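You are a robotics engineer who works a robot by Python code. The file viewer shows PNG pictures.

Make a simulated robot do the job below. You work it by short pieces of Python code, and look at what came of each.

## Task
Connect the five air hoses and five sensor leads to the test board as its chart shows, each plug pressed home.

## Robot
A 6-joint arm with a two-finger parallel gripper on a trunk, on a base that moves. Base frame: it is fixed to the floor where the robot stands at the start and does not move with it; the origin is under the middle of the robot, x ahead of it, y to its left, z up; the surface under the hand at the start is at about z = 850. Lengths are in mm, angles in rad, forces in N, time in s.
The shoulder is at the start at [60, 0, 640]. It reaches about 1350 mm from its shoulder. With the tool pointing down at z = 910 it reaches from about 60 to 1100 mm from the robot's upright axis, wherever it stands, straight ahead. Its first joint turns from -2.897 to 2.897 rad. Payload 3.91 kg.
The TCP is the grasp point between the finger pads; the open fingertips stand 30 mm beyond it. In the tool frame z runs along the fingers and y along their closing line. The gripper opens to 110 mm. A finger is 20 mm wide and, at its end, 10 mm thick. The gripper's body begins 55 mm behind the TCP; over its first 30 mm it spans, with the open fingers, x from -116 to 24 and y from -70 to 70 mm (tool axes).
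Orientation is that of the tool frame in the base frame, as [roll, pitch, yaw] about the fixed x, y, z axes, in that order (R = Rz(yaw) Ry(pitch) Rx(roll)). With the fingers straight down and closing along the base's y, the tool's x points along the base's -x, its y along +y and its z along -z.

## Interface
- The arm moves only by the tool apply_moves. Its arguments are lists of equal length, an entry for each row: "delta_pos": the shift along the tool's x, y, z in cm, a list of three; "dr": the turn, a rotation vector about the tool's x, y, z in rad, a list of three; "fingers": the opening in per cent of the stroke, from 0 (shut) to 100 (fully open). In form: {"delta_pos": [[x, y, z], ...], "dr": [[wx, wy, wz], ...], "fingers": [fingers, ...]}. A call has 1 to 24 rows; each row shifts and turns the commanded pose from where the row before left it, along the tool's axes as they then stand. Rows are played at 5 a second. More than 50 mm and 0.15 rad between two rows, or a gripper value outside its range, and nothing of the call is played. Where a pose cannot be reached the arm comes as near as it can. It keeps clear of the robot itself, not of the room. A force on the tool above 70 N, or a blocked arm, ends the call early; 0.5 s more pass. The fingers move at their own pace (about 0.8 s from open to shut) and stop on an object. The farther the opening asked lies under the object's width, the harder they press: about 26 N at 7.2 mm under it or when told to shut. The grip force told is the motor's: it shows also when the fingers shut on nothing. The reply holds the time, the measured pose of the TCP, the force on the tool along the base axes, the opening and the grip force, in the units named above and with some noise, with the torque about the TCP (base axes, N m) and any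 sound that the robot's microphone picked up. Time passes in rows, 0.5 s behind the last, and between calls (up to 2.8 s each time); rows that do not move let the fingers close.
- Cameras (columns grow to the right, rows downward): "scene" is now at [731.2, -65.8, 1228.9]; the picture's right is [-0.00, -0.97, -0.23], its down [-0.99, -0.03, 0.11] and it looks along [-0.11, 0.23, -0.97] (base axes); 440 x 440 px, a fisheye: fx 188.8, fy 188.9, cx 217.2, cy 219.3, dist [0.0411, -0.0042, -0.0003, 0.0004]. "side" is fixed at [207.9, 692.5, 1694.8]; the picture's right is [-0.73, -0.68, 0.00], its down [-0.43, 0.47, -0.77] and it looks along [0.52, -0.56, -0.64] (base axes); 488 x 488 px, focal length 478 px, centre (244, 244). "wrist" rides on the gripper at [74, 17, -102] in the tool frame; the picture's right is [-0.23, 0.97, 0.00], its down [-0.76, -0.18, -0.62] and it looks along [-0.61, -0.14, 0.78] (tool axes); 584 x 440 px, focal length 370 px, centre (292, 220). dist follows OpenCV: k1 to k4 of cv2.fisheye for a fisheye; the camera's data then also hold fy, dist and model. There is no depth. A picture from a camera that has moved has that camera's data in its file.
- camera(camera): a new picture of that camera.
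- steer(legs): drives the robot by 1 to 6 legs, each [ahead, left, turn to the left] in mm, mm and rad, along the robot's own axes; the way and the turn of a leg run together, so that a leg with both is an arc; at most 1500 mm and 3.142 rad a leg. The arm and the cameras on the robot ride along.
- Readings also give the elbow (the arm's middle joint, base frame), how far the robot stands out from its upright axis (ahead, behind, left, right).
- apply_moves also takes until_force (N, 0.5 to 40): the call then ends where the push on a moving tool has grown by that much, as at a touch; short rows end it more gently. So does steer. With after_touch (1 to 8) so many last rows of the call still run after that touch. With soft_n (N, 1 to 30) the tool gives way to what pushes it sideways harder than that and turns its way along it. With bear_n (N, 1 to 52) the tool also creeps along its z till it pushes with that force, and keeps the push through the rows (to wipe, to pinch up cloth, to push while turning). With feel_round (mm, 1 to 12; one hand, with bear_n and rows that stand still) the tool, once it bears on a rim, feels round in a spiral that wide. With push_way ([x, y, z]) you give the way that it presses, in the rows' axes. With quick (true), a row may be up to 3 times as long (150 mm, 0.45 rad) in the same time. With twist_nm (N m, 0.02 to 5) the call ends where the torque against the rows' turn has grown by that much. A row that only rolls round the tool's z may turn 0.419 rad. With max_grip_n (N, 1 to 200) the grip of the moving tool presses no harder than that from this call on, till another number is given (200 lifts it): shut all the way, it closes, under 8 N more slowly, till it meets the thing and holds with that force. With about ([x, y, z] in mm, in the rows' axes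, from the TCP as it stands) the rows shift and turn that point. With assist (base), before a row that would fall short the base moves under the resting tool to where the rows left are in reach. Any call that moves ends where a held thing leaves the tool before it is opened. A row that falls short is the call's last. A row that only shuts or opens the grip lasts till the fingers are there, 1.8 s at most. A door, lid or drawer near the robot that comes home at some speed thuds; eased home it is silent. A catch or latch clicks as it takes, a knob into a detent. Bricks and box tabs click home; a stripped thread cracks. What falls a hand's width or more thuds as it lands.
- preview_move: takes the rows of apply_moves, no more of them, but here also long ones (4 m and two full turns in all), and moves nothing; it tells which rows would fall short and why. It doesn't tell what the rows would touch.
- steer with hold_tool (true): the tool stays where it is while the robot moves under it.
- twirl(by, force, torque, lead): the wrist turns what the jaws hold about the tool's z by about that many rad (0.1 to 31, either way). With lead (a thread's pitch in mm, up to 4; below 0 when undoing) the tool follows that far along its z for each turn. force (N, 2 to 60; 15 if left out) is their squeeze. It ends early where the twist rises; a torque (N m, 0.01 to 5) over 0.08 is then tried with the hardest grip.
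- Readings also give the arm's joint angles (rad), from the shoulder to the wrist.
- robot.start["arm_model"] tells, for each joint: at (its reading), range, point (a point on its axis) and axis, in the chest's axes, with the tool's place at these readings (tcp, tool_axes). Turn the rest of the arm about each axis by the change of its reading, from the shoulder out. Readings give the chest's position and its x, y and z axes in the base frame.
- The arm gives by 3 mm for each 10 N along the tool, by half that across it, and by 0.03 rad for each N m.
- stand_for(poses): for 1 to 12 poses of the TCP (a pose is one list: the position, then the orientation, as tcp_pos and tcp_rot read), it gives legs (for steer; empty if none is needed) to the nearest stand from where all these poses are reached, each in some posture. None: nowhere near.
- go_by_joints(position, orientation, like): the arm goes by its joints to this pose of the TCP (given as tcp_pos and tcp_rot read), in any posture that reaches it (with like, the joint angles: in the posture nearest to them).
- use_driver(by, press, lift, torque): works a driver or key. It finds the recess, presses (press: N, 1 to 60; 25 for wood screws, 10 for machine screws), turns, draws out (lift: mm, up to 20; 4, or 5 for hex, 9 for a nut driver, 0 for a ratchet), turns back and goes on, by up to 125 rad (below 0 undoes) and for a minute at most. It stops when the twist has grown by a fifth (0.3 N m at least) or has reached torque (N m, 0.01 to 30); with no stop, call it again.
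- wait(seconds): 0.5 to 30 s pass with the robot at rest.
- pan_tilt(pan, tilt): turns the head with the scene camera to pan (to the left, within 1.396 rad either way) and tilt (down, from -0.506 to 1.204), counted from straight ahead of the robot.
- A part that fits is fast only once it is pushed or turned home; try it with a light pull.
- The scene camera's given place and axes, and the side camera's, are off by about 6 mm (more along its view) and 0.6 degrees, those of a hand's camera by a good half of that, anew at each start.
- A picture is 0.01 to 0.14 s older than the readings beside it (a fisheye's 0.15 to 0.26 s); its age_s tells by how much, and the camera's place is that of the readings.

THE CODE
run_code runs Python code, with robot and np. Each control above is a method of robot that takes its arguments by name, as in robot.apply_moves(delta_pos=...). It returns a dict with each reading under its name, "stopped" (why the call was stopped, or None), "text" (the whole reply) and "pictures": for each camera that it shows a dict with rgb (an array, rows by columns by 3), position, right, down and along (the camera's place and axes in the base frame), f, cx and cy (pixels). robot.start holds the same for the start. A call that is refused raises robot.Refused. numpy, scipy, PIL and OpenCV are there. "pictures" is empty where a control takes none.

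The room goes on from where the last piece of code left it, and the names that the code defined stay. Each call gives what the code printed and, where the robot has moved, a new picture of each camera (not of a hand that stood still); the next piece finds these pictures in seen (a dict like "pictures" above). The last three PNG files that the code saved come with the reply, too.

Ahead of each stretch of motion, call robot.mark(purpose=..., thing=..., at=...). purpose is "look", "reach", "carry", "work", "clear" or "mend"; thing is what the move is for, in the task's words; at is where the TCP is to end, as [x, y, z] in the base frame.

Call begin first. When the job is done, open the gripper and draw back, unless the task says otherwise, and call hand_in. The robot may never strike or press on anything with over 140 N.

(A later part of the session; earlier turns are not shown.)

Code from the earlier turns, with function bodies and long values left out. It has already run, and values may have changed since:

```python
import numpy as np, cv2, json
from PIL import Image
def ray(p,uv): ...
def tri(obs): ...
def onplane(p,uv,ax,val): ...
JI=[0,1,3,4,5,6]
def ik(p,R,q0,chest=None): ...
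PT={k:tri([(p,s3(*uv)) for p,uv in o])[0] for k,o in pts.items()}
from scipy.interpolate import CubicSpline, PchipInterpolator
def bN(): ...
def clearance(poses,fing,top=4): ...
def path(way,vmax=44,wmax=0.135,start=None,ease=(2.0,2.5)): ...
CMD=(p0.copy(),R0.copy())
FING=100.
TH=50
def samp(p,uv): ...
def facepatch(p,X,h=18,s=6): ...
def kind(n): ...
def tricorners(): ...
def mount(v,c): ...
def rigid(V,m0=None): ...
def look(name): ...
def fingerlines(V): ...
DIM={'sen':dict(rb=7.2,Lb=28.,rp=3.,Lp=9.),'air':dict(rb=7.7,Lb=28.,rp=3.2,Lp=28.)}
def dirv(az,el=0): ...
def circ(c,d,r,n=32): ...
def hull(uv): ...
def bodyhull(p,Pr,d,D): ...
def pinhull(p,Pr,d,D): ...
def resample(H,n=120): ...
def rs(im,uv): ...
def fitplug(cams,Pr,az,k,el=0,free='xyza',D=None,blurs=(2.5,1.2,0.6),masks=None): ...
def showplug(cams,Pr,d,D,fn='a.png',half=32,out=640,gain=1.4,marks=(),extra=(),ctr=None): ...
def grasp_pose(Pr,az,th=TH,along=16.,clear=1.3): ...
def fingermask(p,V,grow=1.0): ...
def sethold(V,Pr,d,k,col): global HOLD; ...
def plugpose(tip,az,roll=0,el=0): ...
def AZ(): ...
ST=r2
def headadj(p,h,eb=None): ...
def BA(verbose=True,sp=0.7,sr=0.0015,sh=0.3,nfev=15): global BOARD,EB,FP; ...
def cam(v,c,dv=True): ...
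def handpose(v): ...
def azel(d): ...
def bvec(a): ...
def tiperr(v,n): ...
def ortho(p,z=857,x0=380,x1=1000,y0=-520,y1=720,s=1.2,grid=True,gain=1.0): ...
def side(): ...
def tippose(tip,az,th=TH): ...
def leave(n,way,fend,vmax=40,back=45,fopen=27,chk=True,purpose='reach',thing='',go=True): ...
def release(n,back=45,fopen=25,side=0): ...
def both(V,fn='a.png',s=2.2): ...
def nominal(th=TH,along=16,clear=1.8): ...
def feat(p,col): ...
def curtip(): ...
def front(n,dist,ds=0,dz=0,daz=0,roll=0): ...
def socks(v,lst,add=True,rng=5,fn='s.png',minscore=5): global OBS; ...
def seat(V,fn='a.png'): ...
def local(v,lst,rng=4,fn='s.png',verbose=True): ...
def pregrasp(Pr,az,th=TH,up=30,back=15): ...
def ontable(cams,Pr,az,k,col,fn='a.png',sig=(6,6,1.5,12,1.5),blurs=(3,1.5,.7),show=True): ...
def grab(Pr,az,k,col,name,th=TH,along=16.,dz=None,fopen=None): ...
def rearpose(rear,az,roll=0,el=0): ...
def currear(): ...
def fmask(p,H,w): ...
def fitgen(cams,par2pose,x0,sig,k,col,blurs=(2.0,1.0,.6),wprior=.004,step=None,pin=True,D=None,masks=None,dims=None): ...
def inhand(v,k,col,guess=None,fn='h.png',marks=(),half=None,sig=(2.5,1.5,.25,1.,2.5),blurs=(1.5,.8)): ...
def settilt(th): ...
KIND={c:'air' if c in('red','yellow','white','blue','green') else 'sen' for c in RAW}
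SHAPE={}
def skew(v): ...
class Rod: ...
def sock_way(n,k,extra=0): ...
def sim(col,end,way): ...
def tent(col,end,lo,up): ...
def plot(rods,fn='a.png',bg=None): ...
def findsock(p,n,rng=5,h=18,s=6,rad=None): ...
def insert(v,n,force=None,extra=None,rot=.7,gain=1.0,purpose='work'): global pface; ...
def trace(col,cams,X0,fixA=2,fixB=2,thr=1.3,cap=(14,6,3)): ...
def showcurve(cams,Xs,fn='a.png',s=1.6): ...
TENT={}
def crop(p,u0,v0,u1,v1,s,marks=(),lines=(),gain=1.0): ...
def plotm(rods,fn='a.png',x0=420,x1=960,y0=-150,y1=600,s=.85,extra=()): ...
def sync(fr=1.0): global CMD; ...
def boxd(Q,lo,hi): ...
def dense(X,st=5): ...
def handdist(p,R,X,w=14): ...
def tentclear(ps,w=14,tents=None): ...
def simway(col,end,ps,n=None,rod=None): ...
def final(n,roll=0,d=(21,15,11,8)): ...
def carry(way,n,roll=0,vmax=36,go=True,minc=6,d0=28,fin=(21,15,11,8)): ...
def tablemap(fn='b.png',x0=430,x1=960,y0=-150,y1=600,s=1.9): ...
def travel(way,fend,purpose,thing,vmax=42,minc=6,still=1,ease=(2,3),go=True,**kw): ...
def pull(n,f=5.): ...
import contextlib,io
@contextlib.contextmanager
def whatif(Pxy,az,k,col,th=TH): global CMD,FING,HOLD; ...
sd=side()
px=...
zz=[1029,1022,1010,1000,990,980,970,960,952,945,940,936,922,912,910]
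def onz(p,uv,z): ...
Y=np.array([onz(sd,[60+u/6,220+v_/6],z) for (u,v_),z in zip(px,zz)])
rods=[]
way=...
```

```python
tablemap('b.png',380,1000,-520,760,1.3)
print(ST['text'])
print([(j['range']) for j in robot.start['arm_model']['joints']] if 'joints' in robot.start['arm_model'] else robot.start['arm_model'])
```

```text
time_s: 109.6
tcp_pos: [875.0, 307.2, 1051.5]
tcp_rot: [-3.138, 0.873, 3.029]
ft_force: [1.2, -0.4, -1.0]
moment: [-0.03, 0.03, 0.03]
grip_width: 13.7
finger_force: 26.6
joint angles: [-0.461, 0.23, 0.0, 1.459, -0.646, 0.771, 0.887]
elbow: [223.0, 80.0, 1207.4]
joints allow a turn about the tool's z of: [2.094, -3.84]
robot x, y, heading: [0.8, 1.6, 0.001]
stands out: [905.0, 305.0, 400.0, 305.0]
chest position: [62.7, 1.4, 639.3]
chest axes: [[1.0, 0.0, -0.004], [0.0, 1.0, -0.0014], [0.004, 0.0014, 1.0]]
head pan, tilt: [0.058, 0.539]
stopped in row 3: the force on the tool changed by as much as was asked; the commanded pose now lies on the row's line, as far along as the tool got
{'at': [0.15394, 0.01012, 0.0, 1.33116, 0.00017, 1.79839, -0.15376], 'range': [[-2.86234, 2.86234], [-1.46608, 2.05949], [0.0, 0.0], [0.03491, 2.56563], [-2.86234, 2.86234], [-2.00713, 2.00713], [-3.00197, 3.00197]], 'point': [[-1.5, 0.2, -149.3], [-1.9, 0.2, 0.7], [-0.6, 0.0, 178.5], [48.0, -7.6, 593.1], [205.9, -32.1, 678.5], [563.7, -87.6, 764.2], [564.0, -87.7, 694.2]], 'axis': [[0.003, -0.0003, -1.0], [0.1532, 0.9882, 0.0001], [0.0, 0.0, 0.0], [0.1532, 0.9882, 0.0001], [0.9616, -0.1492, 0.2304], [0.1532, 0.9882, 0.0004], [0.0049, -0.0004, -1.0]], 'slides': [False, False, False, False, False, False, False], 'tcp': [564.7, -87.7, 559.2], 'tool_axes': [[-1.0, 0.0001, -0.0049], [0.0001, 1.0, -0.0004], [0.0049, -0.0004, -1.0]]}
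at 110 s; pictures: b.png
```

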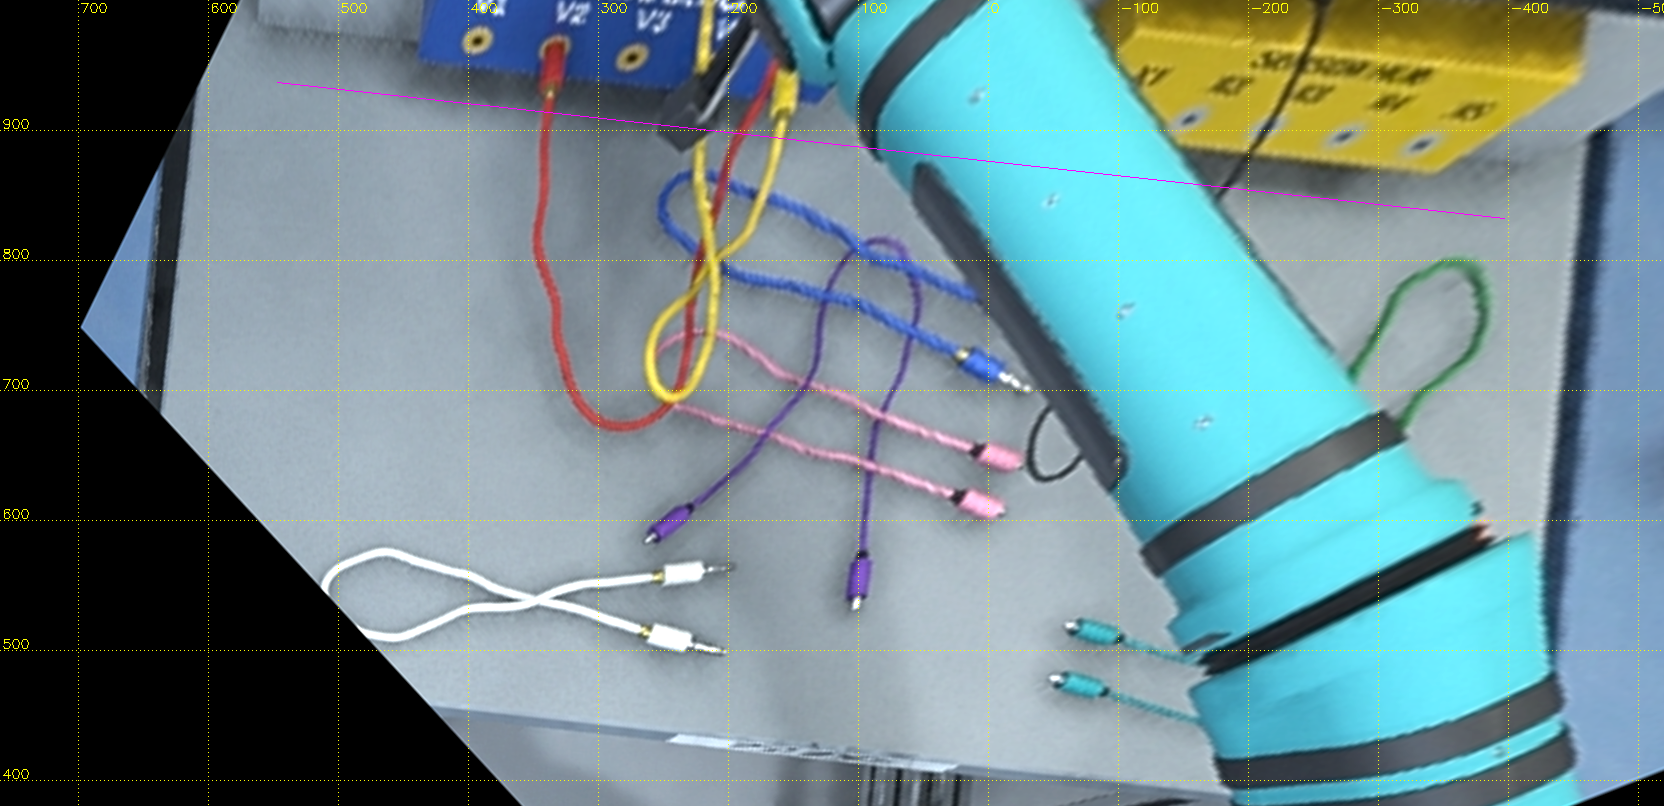

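```python
import os,time
print(os.cpu_count())
QR=np.array(robot.start['arm_model']['range'])
def qpick(P,az,th):
    "joint angles for a table pick, unwinding from the straight-down pose"
    b=np.degrees(np.arctan2(P[1]-CH[0][1],P[0]-CH[0][0])); p0,R0=grasp_pose(np.array([P[0],P[1],857.]),b,30); q=np.array([-np.radians(b),.2,0,1.6,0,1.1,0]); q,e=ik(p0,R0,q,CH)
    for s in np.linspace(0,1,7)[1:]: q,e=ik(*grasp_pose(np.array([P[0],P[1],857.]),b+(az-b)*s,30+(th-30)*s),q,CH)
    return q,min((q-QR[:,0])[JI].min(),(QR[:,1]-q)[JI].min())
CH=(np.array(ST['chest position']),np.array(ST['chest axes']).T)
for P in [(550,290),(560,420),(650,480),(780,520)]:
    print(P)
    for th in (25,35,50):
        print('  th',th,' '.join(f'{a}:{qpick(P,a,th)[1]:.2f}' for a in (-165,-140,-120,-100,-80,-60,60,100,130,150,180)))
```

```text
2
(550, 290)
  th 25 -165:-0.36 -140:-0.00 -120:0.28 -100:0.48 -80:0.59 -60:0.61 60:0.48 100:0.56 130:0.64 150:0.54 180:0.29
  th 35 -165:-0.35 -140:-0.01 -120:0.26 -100:0.36 -80:0.49 -60:0.60 60:0.41 100:0.52 130:0.58 150:0.43 180:0.27
  th 50 -165:-0.35 -140:-0.01 -120:0.06 -100:0.18 -80:0.35 -60:0.55 60:0.30 100:0.47 130:0.45 150:0.27 180:0.07
(560, 420)
  th 25 -165:-0.51 -140:-0.14 -120:0.16 -100:0.41 -80:0.51 -60:0.64 60:0.61 100:0.69 130:0.71 150:0.57 180:0.41
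  th 35 -165:-0.50 -140:-0.14 -120:0.15 -100:0.27 -80:0.40 -60:0.57 60:0.53 100:0.64 130:0.66 150:0.48 180:0.27
  th 50 -165:-0.50 -140:-0.14 -120:-0.04 -100:0.07 -80:0.24 -60:0.44 60:0.41 100:0.56 130:0.55 150:0.33 180:0.07
(650, 480)
  th 25 -165:-0.51 -140:-0.12 -120:0.19 -100:0.34 -80:0.45 -60:0.60 60:0.82 100:0.91 130:0.66 150:0.51 180:0.33
  th 35 -165:-0.51 -140:-0.12 -120:0.10 -100:0.20 -80:0.34 -60:0.53 60:0.73 100:0.86 130:0.61 150:0.42 180:0.18
  th 50 -165:-0.54 -140:-0.19 -120:-0.14 -100:-0.01 -80:0.19 -60:0.42 60:0.60 100:0.78 130:0.52 150:0.28 180:-0.02
(780, 520)
  th 25 -165:-0.49 -140:-0.07 -120:0.11 -100:0.21 -80:0.35 -60:0.52 60:1.09 100:0.79 130:0.53 150:0.36 180:0.17
  th 35 -165:-0.51 -140:-0.14 -120:-0.08 -100:0.06 -80:0.25 -60:0.47 60:1.02 100:0.84 130:0.49 150:0.27 180:-0.00
  th 50 -165:-0.59 -140:-0.45 -120:-0.34 -100:-0.14 -80:0.11 -60:0.39 60:0.88 100:0.86 130:0.41 150:0.13 180:-0.23
at 110 s; pictures: none, as the robot has not moved
```

```python
def quiet(f,*a,**k):
    with contextlib.redirect_stdout(io.StringIO()): return f(*a,**k)
def mkpath(way,n,roll=0,vmax=36,d0=28,fin=(21,15,11,8)): return path(way+[front(n,d0,roll=roll)],vmax=vmax,ease=(2.5,2))+final(n,roll,fin)
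def pickclear(P,az,th,tents=None):
    global FING
    sv=FING; FING=26; p,R=grasp_pose(np.array([P[0],P[1],857.]),az,th)
    o=min(handdist(p,R,dense(X),28)[0] for X in (tents or TENT).values()); FING=sv
    return o,clearance([(p,R)],26,9)
def hosegap(rod,names):
    T=np.concatenate([dense(TENT[c]) for c in names]); T=T[T[:,2]>905] if len(names) else T
    return min(np.linalg.norm(dense(X[1:])[:,None]-T[None],axis=2).min() for X in rod.hist)
def pathclear(ps,names,w=14): return min(handdist(p,R,dense(TENT[c]),w)[0] for p,R in ps for c in names)
rng=np.random.default_rng(0); RES=[]; t0=time.time()
def trial(end,x):
    P0,a0=[((557,248),-83),((514,259),-109)][end]
    with whatif(P0,a0,'air','white'):
        c=currear()
        way=[rearpose(c+[0,10,40],a0+4),rearpose(x[:3],x[3],-8),rearpose(x[4:7],x[7],-25),front('V3',80,ds=45,dz=22,daz=x[8],roll=-40)]
        ps=mkpath(way,'V3',-40); s=simway('white',end,ps,'V3')
    P,a=s.loose(); return dict(end=end,x=x,rod=s,n=len(ps),P=P,az=a,ps=ps)
while time.time()-t0<50:
    end=int(rng.integers(2)); x=np.array([rng.uniform(540,640),rng.uniform(360,520),rng.uniform(920,1150),rng.uniform(-80,10),rng.uniform(620,780),rng.uniform(430,590),rng.uniform(930,1100),rng.uniform(-50,50),rng.uniform(-25,5)])
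    o=trial(end,x); RES.append(o); print(len(RES)-1,end,x.round(0),o['n'],o['P'].round(0),round(o['az']))
```

```text
0 1 [ 567.  367.  924.   -7.  766.  527. 1054.    4.    3.] 36 [625. 200. 853.] -114
1 1 [ 622.  360. 1117.  -77.  737.  458. 1077.    4.  -16.] 33 [578. 237. 853.] -130
2 0 [ 543.  380. 1074.  -22.  718.  491. 1100.   48.   -4.] 35 [577. 250. 853.] -149
3 0 [ 605.  470. 1009.  -68.  735.  514.  983.   -1.    2.] 30 [545. 327. 853.] -173
4 0 [ 576.  451.  994.  -27.  674.  493. 1081.  -27.   -6.] 27 [548. 325. 853.] -172
5 1 [ 548.  493. 1101.  -58.  760.  439.  987.  -35.  -11.] 28 [540. 295. 853.] -147
6 1 [ 563.  368. 1013.  -62.  635.  523.  981.   17.  -19.] 33 [567. 259. 853.] -136
7 1 [ 634.  418.  944.  -23.  768.  500. 1092.   -0.  -12.] 32 [580. 245. 853.] -131
8 1 [ 640.  512. 1026.  -12.  700.  515. 1064.   -9.   -3.] 30 [567. 247. 853.] -134
9 1 [611. 509. 946. -14. 768. 585. 933.  36.   4.] 34 [640. 193. 853.] -109
10 1 [ 555.  516. 1125.   -6.  697.  467. 1066.   42.  -17.] 39 [670. 183. 853.] -100
11 1 [ 594.  431. 1134.  -76.  737.  528.  935.   22.  -25.] 39 [568. 268. 853.] -137
12 0 [ 591.  509.  935.   -4.  631.  485. 1003.   47.   -8.] 35 [623. 238. 853.] -136
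13 1 [ 566.  399. 1124.  -60.  640.  476. 1030.    5.   -1.] 32 [570. 228. 853.] -130
14 0 [ 569.  426. 1108.  -24.  773.  489. 1024.    9.    0.] 28 [562. 282. 853.] -159
15 1 [ 555.  425. 1129.  -76.  752.  496. 1071.  -49.  -14.] 29 [561. 273. 853.] -139
16 0 [ 605.  404. 1082.    5.  640.  568.  940.  -12.  -12.] 34 [561. 310. 853.] -165
17 0 [ 589.  516. 1098.  -52.  663.  568. 1080.    1.  -15.] 34 [551. 355. 853.] -178
18 1 [ 572.  389. 1122.   -7.  727.  583. 1087.   25.    1.] 37 [610. 208. 853.] -118
at 110 s; pictures: none, as the robot has not moved
```

```python
RES2=[]; t0=time.time()
for end in (0,1):
  for x in ([600,450,1250,-60,700,540,1200,-30,-12],[600,470,1330,-40,720,560,1250,0,-8],[620,470,1330,-20,760,560,1250,40,0],[580,520,1250,-80,700,620,1150,-70,-20],[650,450,1330,-70,800,560,1280,-60,-20],[560,600,1050,-80,650,700,1050,-50,-20]):
    o=trial(end,np.array(x,float)); RES2.append(o); print(len(RES2)-1,end,x,o['n'],o['P'].round(0),round(o['az']))
print(time.time()-t0)
quiet(plotm,[o['rod'] for o in RES2[:6]],'a.png',y0=0,y1=720); quiet(plotm,[o['rod'] for o in RES2[6:]],'b.png',y0=0,y1=720)
```

```text
0 0 [600, 450, 1250, -60, 700, 540, 1200, -30, -12] 35 [585. 295. 853.] -156
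1 0 [600, 470, 1330, -40, 720, 560, 1250, 0, -8] 40 [782. 526. 853.] 45
2 0 [620, 470, 1330, -20, 760, 560, 1250, 40, 0] 42 [757. 515. 853.] 50
3 0 [580, 520, 1250, -80, 700, 620, 1150, -70, -20] 37 [554. 416. 853.] 166
4 0 [650, 450, 1330, -70, 800, 560, 1280, -60, -20] 40 [846. 500. 853.] 23
5 0 [560, 600, 1050, -80, 650, 700, 1050, -50, -20] 36 [549. 417. 853.] 165
6 1 [600, 450, 1250, -60, 700, 540, 1200, -30, -12] 35 [577. 254. 853.] -133
7 1 [600, 470, 1330, -40, 720, 560, 1250, 0, -8] 40 [739. 527. 853.] 77
8 1 [620, 470, 1330, -20, 760, 560, 1250, 40, 0] 42 [752. 507. 853.] 71
9 1 [580, 520, 1250, -80, 700, 620, 1150, -70, -20] 37 [512. 383. 853.] -169
10 1 [650, 450, 1330, -70, 800, 560, 1280, -60, -20] 40 [806. 519. 853.] 56
11 1 [560, 600, 1050, -80, 650, 700, 1050, -50, -20] 35 [520. 352. 853.] -162
40.95985555648804
at 110 s; pictures: a.png, b.png
```

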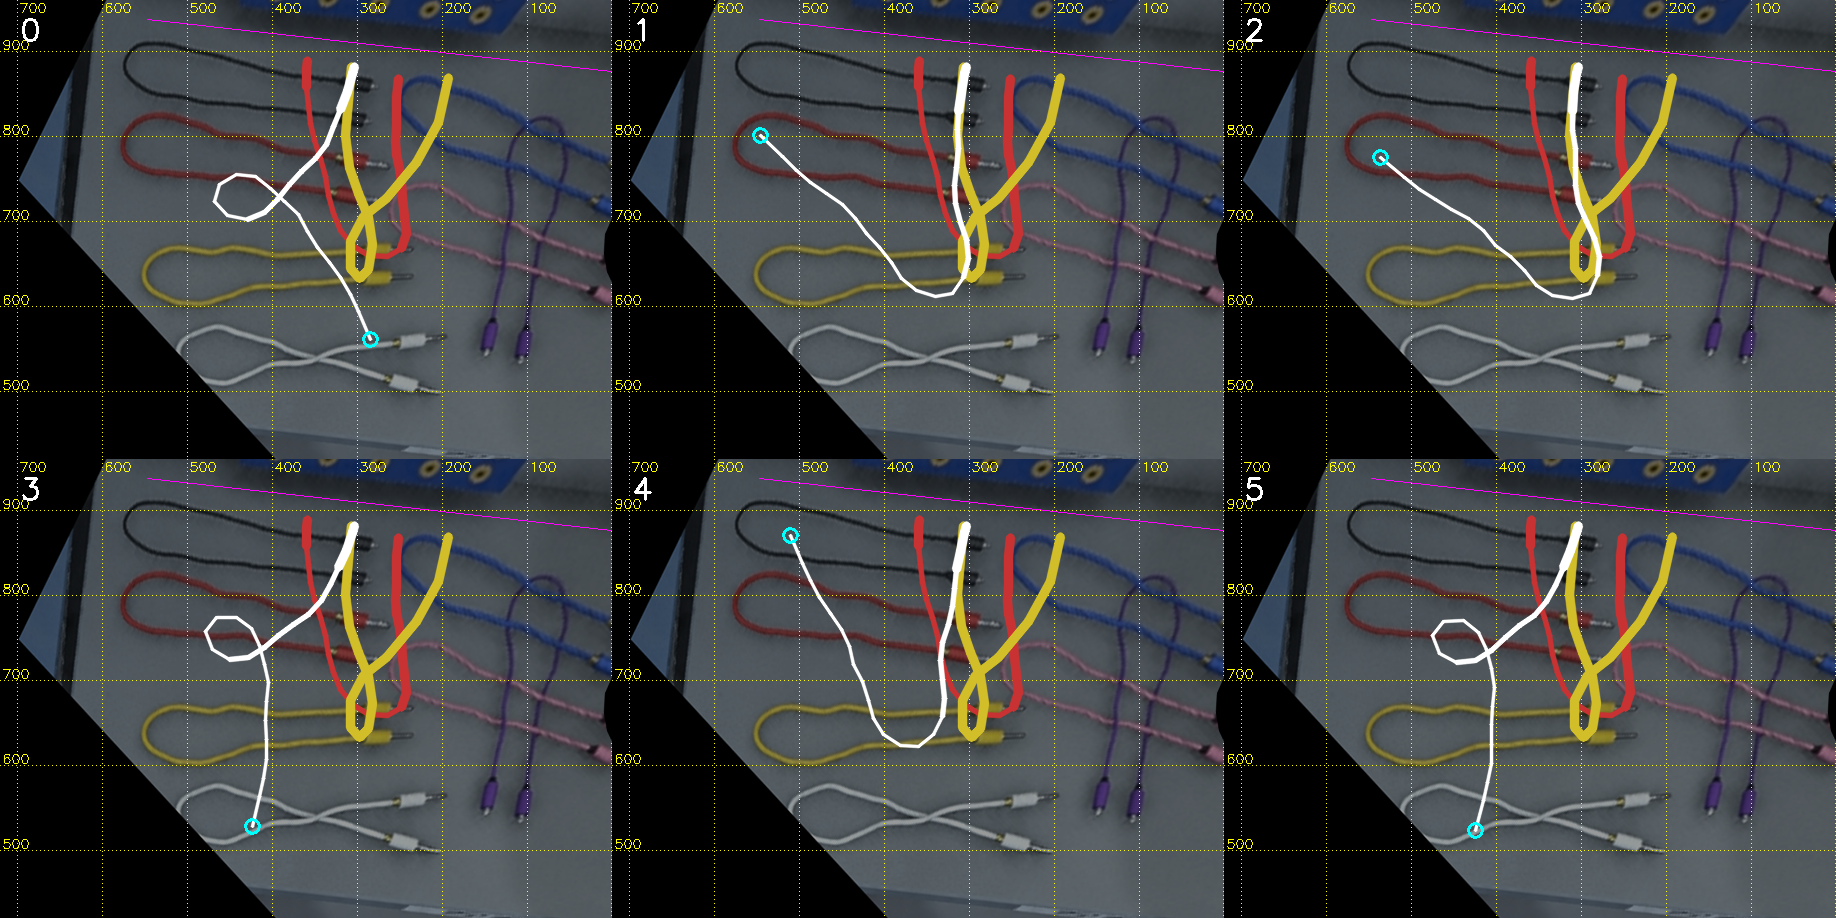

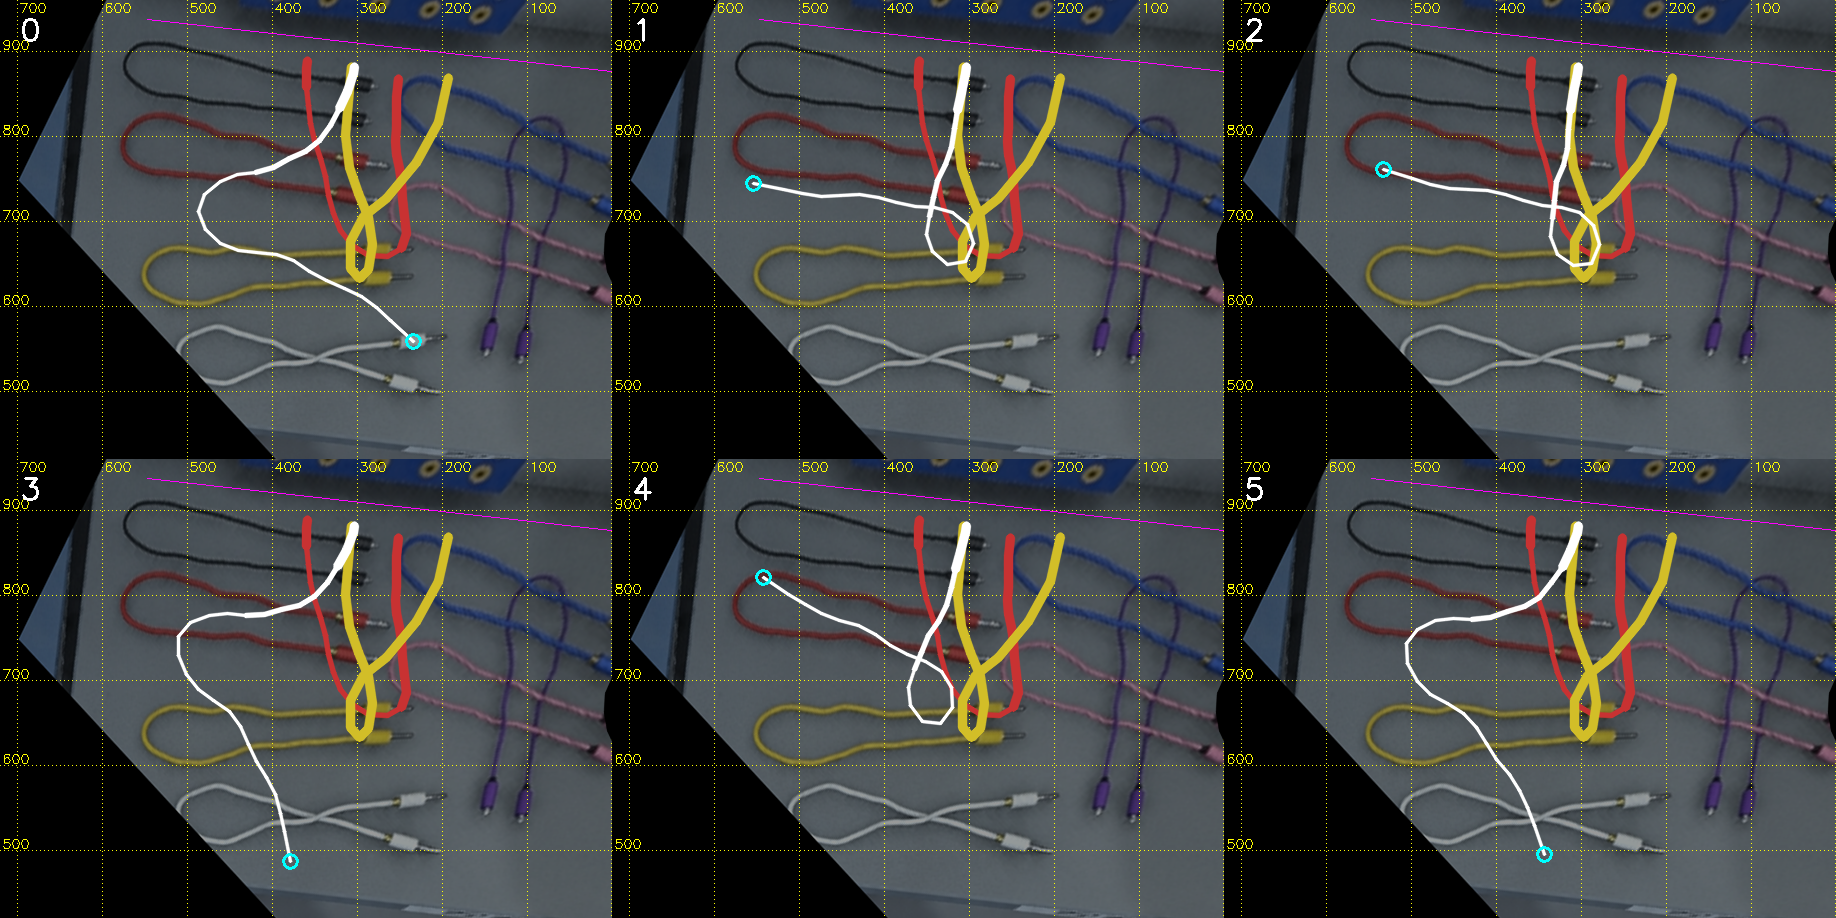

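```python
import copy
def trialw(way_fn,col,end,P0,a0,n,roll,vmax=42):
    with whatif(P0,a0,KIND[col],col):
        ps=mkpath(way_fn(currear()),n,roll,vmax=vmax); s=simway(col,end,ps,n); s.ps=ps; s.rears=np.array([p+R@HOLD['r'] for p,R in ps])
        s.pc=pathclear(ps[:-7],list(TENT))
    P,a=s.loose(); print(len(ps),'rows; loose',P.round(0),round(a),'hand-tent',round(s.pc),'hose-yellow',round(hosegap(s,['yellow']))); return s
rods=[]
for top,mid,low in [([640,500,1320,-20],[680,620,1250,20],[740,560,1040,15]),([620,520,1320,-30],[660,640,1230,0],[740,570,1040,0]),([600,500,1320,-10],[620,600,1250,40],[720,540,1040,20]),
                    ([650,520,1320,-20],[720,620,1250,20],[770,540,1040,10]),([640,560,1300,-20],[690,660,1200,10],[760,560,1020,0]),([640,560,1310,0],[660,620,1220,50],[760,520,1020,20])]:
    rods.append(trialw(lambda c:[rearpose(c+[2,12,45],-80),rearpose([580,380,1120],-55),rearpose(top[:3],top[3]),rearpose(mid[:3],mid[3]),rearpose(low[:3],low[3],-18),front('V3',78,ds=48,dz=26,daz=-4,roll=-40)],'white',0,(557,248),-83,'V3',-40))
quiet(plotm,rods,'a.png',y0=0,y1=720)
def hist3(s,fn='b.png',every=3):
    im=np.full((760,1900,3),255,'u1')
    for i,X in enumerate(s.hist[::every]):
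        c=tuple(int(a) for a in cv2.applyColorMap(np.array([[int(255*i*every/len(s.hist))]],'u1'),cv2.COLORMAP_JET)[0,0][::-1])
        for q in (np.c_[720-X[:,1],1500-X[:,2]],np.c_[X[:,0]+400,1500-X[:,2]],np.c_[1400+(720-X[:,1])*.68,(980-X[:,0])*.68]):
            cv2.polylines(im,[q.astype('i4')],False,c,2,cv2.LINE_AA); cv2.circle(im,tuple(q[-1].astype(int)),5,c,-1)
    for X in TENT.values():
        for q in (np.c_[720-X[:,1],1500-X[:,2]],np.c_[X[:,0]+400,1500-X[:,2]],np.c_[1400+(720-X[:,1])*.68,(980-X[:,0])*.68]): cv2.polylines(im,[q.astype('i4')],False,(120,120,120),1,cv2.LINE_AA)
    Image.fromarray(im).save(fn)
hist3(rods[0])
```

```text
37 rows; loose [726. 588. 853.] 67 hand-tent 12 hose-yellow 67
35 rows; loose [771. 584. 853.] 55 hand-tent 12 hose-yellow 70
39 rows; loose [677. 579. 853.] 78 hand-tent 12 hose-yellow 63
37 rows; loose [742. 587. 853.] 62 hand-tent 12 hose-yellow 68
36 rows; loose [798. 559. 853.] 45 hand-tent 12 hose-yellow 70
40 rows; loose [686. 580. 853.] 76 hand-tent 12 hose-yellow 63
at 110 s; pictures: a.png, b.png
```

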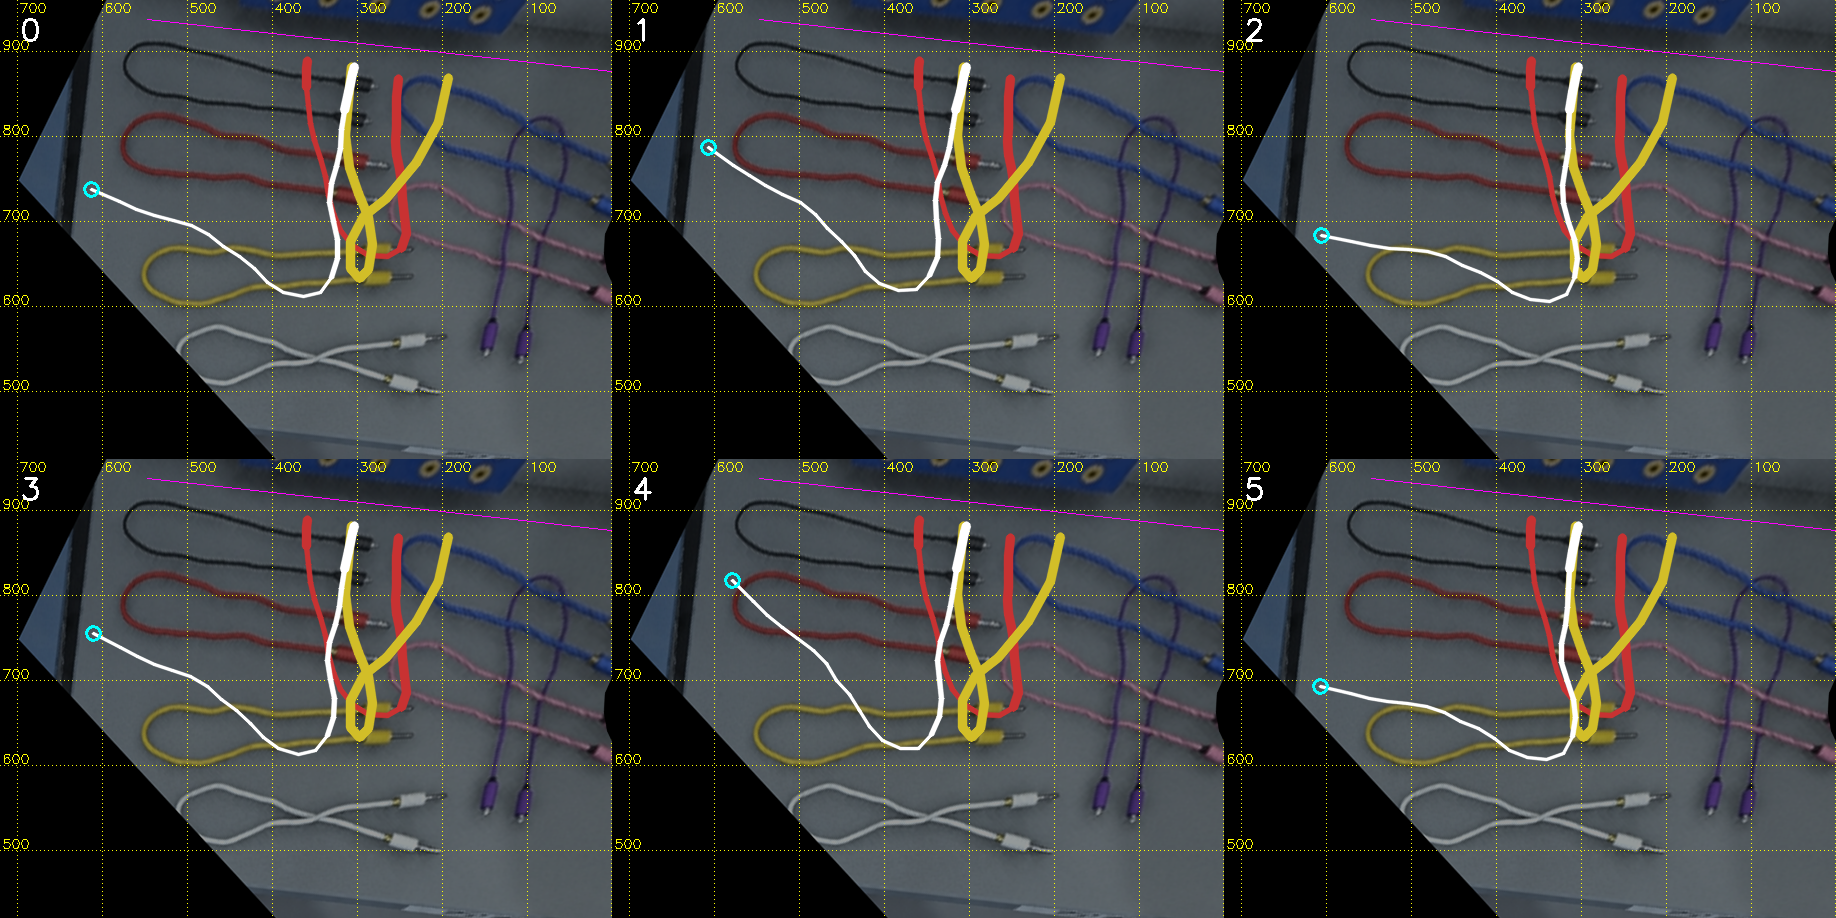

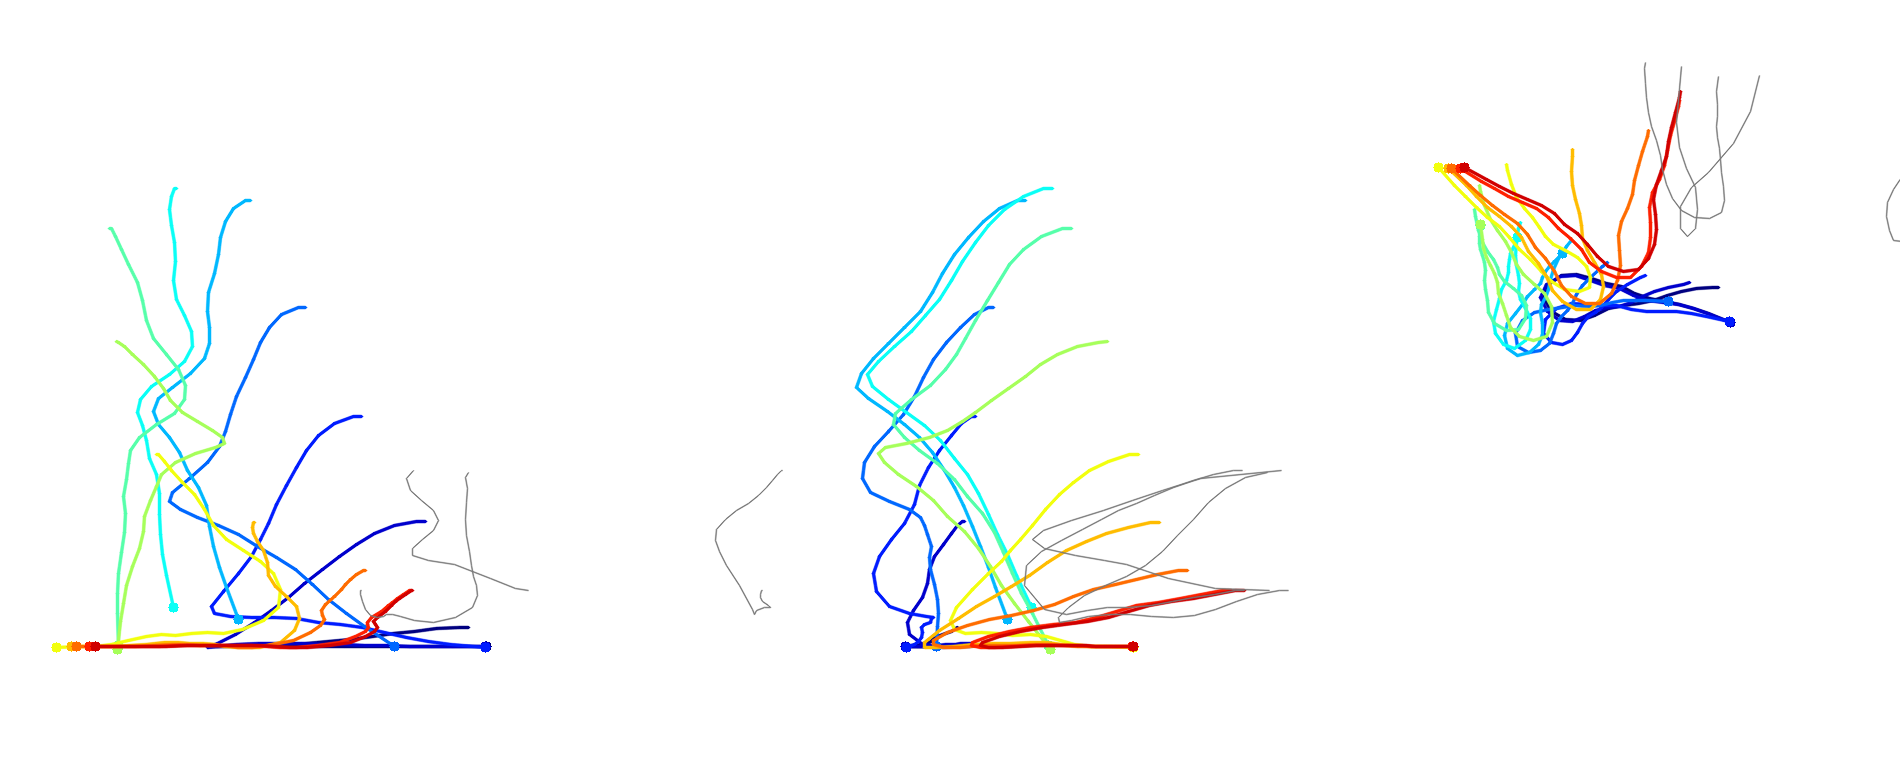

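```python
release('OUT')
pre=pregrasp((557,248),-83)
way=[tippose([740,325,1095],-18),tippose([590,290,1050],-55),tippose([548,262,950],-80),pre]
ps=travel(way,27,'reach','white air hose plug',still=2,go=False)
```

```text
t 111.4 tcp [ 833.2  313.3 1081. ] err [-1.59  1.4   0.59] [-0.1   0.07  0.1 ] F [1.0, 0.3, 0.3] w 27.3 0.1 | None | ["joints allow a turn about the tool's z of: [2.094, -3.84]"]
15 rows [(('fing', 'table'), (31.3, 14)), (('fing', 'OUT'), (44.2, 0)), (('wcam', 'table'), (48.6, 14))] every row is in reach
yellow 33f . . . . . . . . . . . . 21b 12b
at 111 s; pictures: scene, wrist, side
```

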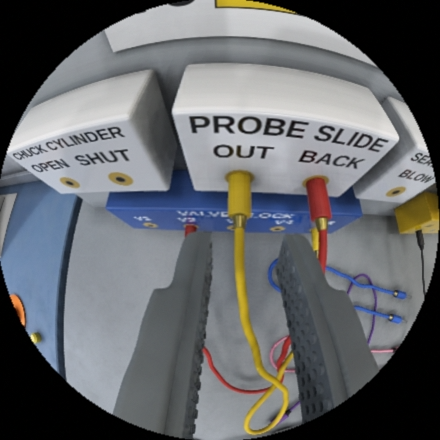

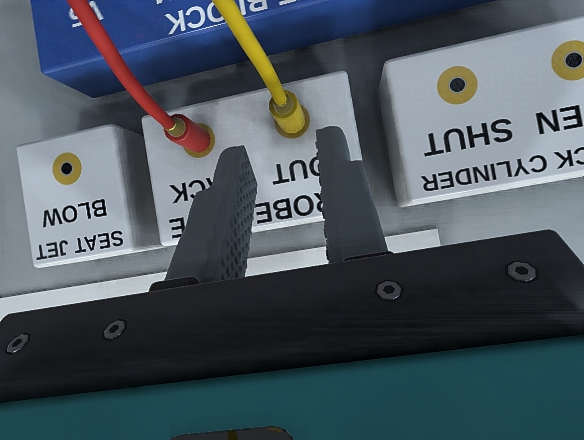

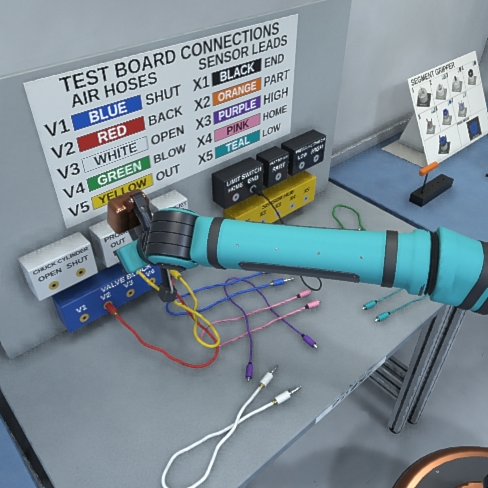

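```python
V=look('y11'); sd=side(); cs=[cam('y11','scene'),sd]
print('apex',tri([(cs[0],np.array([249,431.])),(sd,np.array([60+925/6,220+762/6]))]))
def rsN(X,n):
    t=np.r_[0,np.cumsum(np.linalg.norm(np.diff(X,axis=0),axis=1))]; return CubicSpline(t,X)(np.linspace(0,t[-1],n)),t[-1]
Y0,L=rsN(np.r_[[PT['OUT']-28*bN()],[PT['OUT']-45*bN()],Y[1:-1],[PT['V5']-45*bN()],[PT['V5']-28*bN()]],26); print(L)
Y1=trace('yellow',cs+[cam('y11','wrist')],Y0); print(Y1.round(0)[::2])
R1=trace('red',cs+[cam('y11','wrist')],TENT['red']); print(R1.round(0)[::2])
showcurve(cs,[Y1,R1],s=2)
```

```text
apex (array([648.69, 298.64, 935.56]), [np.float64(6.1285359540152315), np.float64(6.128535954015228)])
555.3119936295185
[[ 882.  306. 1030.]
 [ 838.  310. 1024.]
 [ 798.  305. 1006.]
 [ 760.  293.  984.]
 [ 729.  272.  960.]
 [ 694.  259.  936.]
 [ 653.  274.  930.]
 [ 663.  306.  945.]
 [ 703.  292.  944.]
 [ 734.  263.  930.]
 [ 767.  233.  919.]
 [ 805.  210.  914.]
 [ 847.  195.  910.]]
[[ 888.  359.  910.]
 [ 858.  360.  904.]
 [ 812.  359.  893.]
 [ 767.  354.  889.]
 [ 723.  343.  884.]
 [ 685.  323.  872.]
 [ 668.  283.  866.]
 [ 691.  247.  872.]
 [ 731.  249.  889.]
 [ 757.  258.  925.]
 [ 779.  265.  963.]
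 [ 809.  260.  997.]
 [ 846.  254. 1023.]]
at 111 s; pictures: a.png
```

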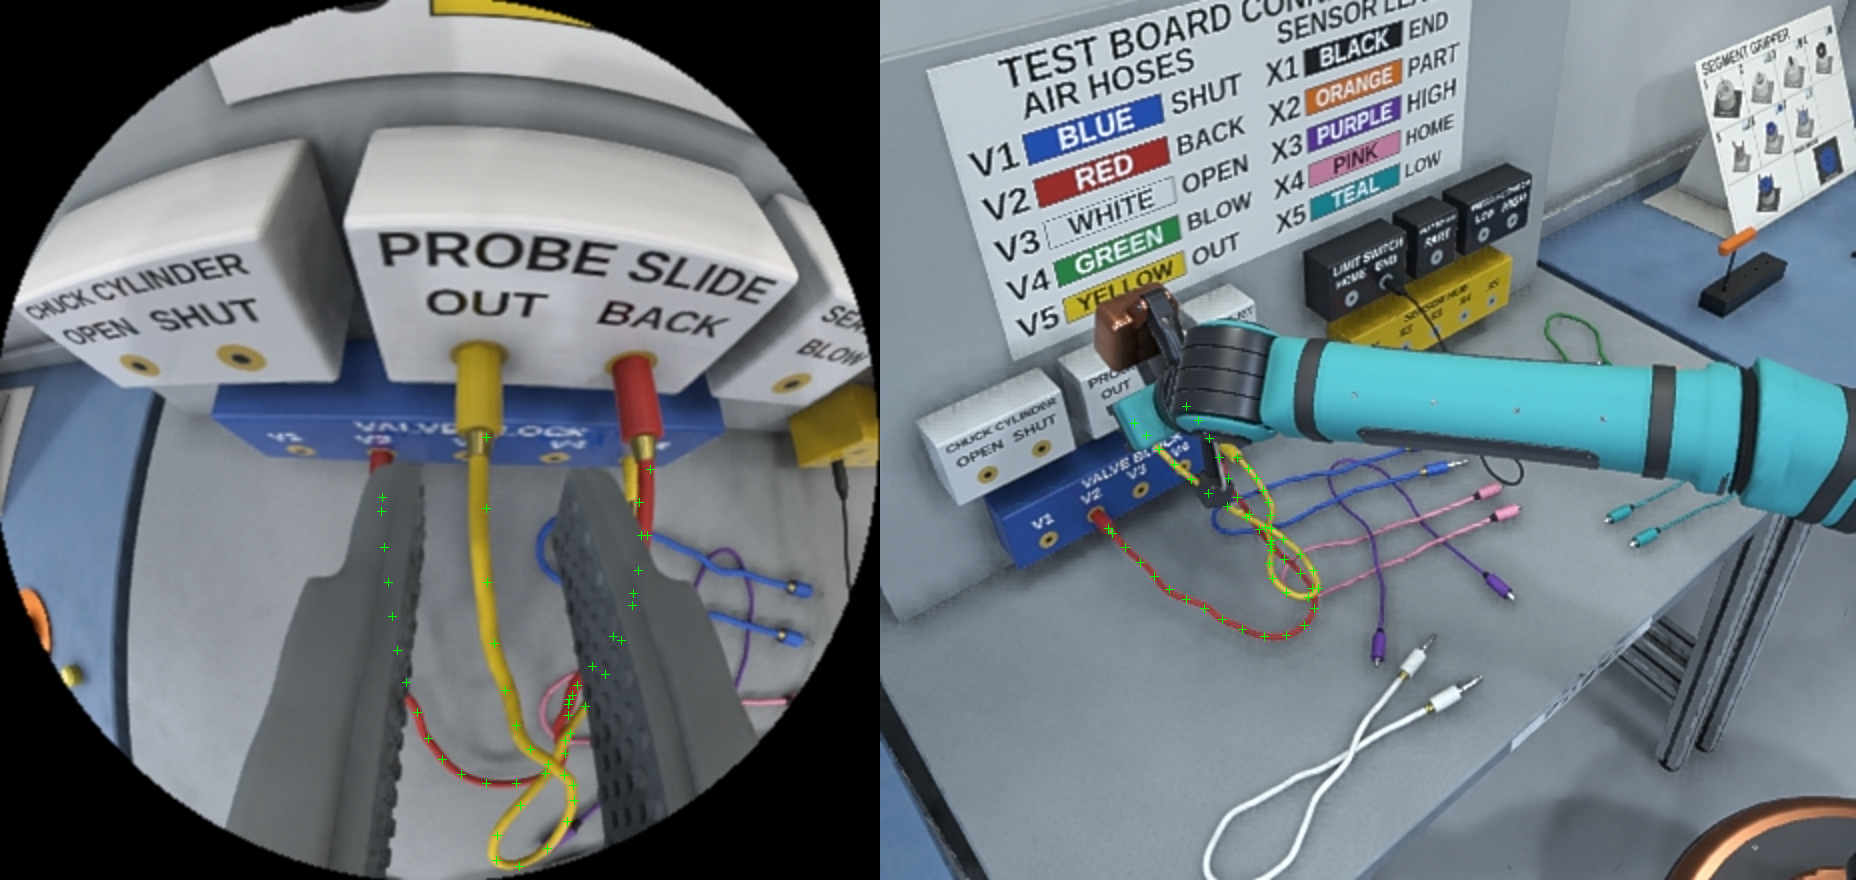

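```python
TENT['yellow']=Y1; TENT['red']=R1
r=travel(way,27,'reach','white air hose plug',still=2)
V=look('w1'); both(V); cs=[cam('w1','scene'),cam('w1','wrist')]
Pr,az=ontable(cs,(557,248),-83,'air','white','b.png')
```

```text
15 rows [(('fing', 'table'), (31.3, 14)), (('fing', 'OUT'), (44.2, 0)), (('wcam', 'table'), (48.6, 14))] every row is in reach
yellow 34f . . . . . . . . . . . . . 35b
t 114.8 tcp [553.3 272.8 908.6] err [-1.02  2.98  0.36] [-0.39  0.19  0.17] F [0.2, -0.6, -0.4] w 28.7 0.1 | None | ['mean force: [0.16, -0.18, -0.57]', "joints allow a turn about the tool's z of: [0.698, -5.236]"]
white rear [557.94 251.13 857.72] mid z 857.08 az,el [-82.44  -2.67] score 2.51
at 115 s; pictures: scene, wrist, side, a.png, b.png
```

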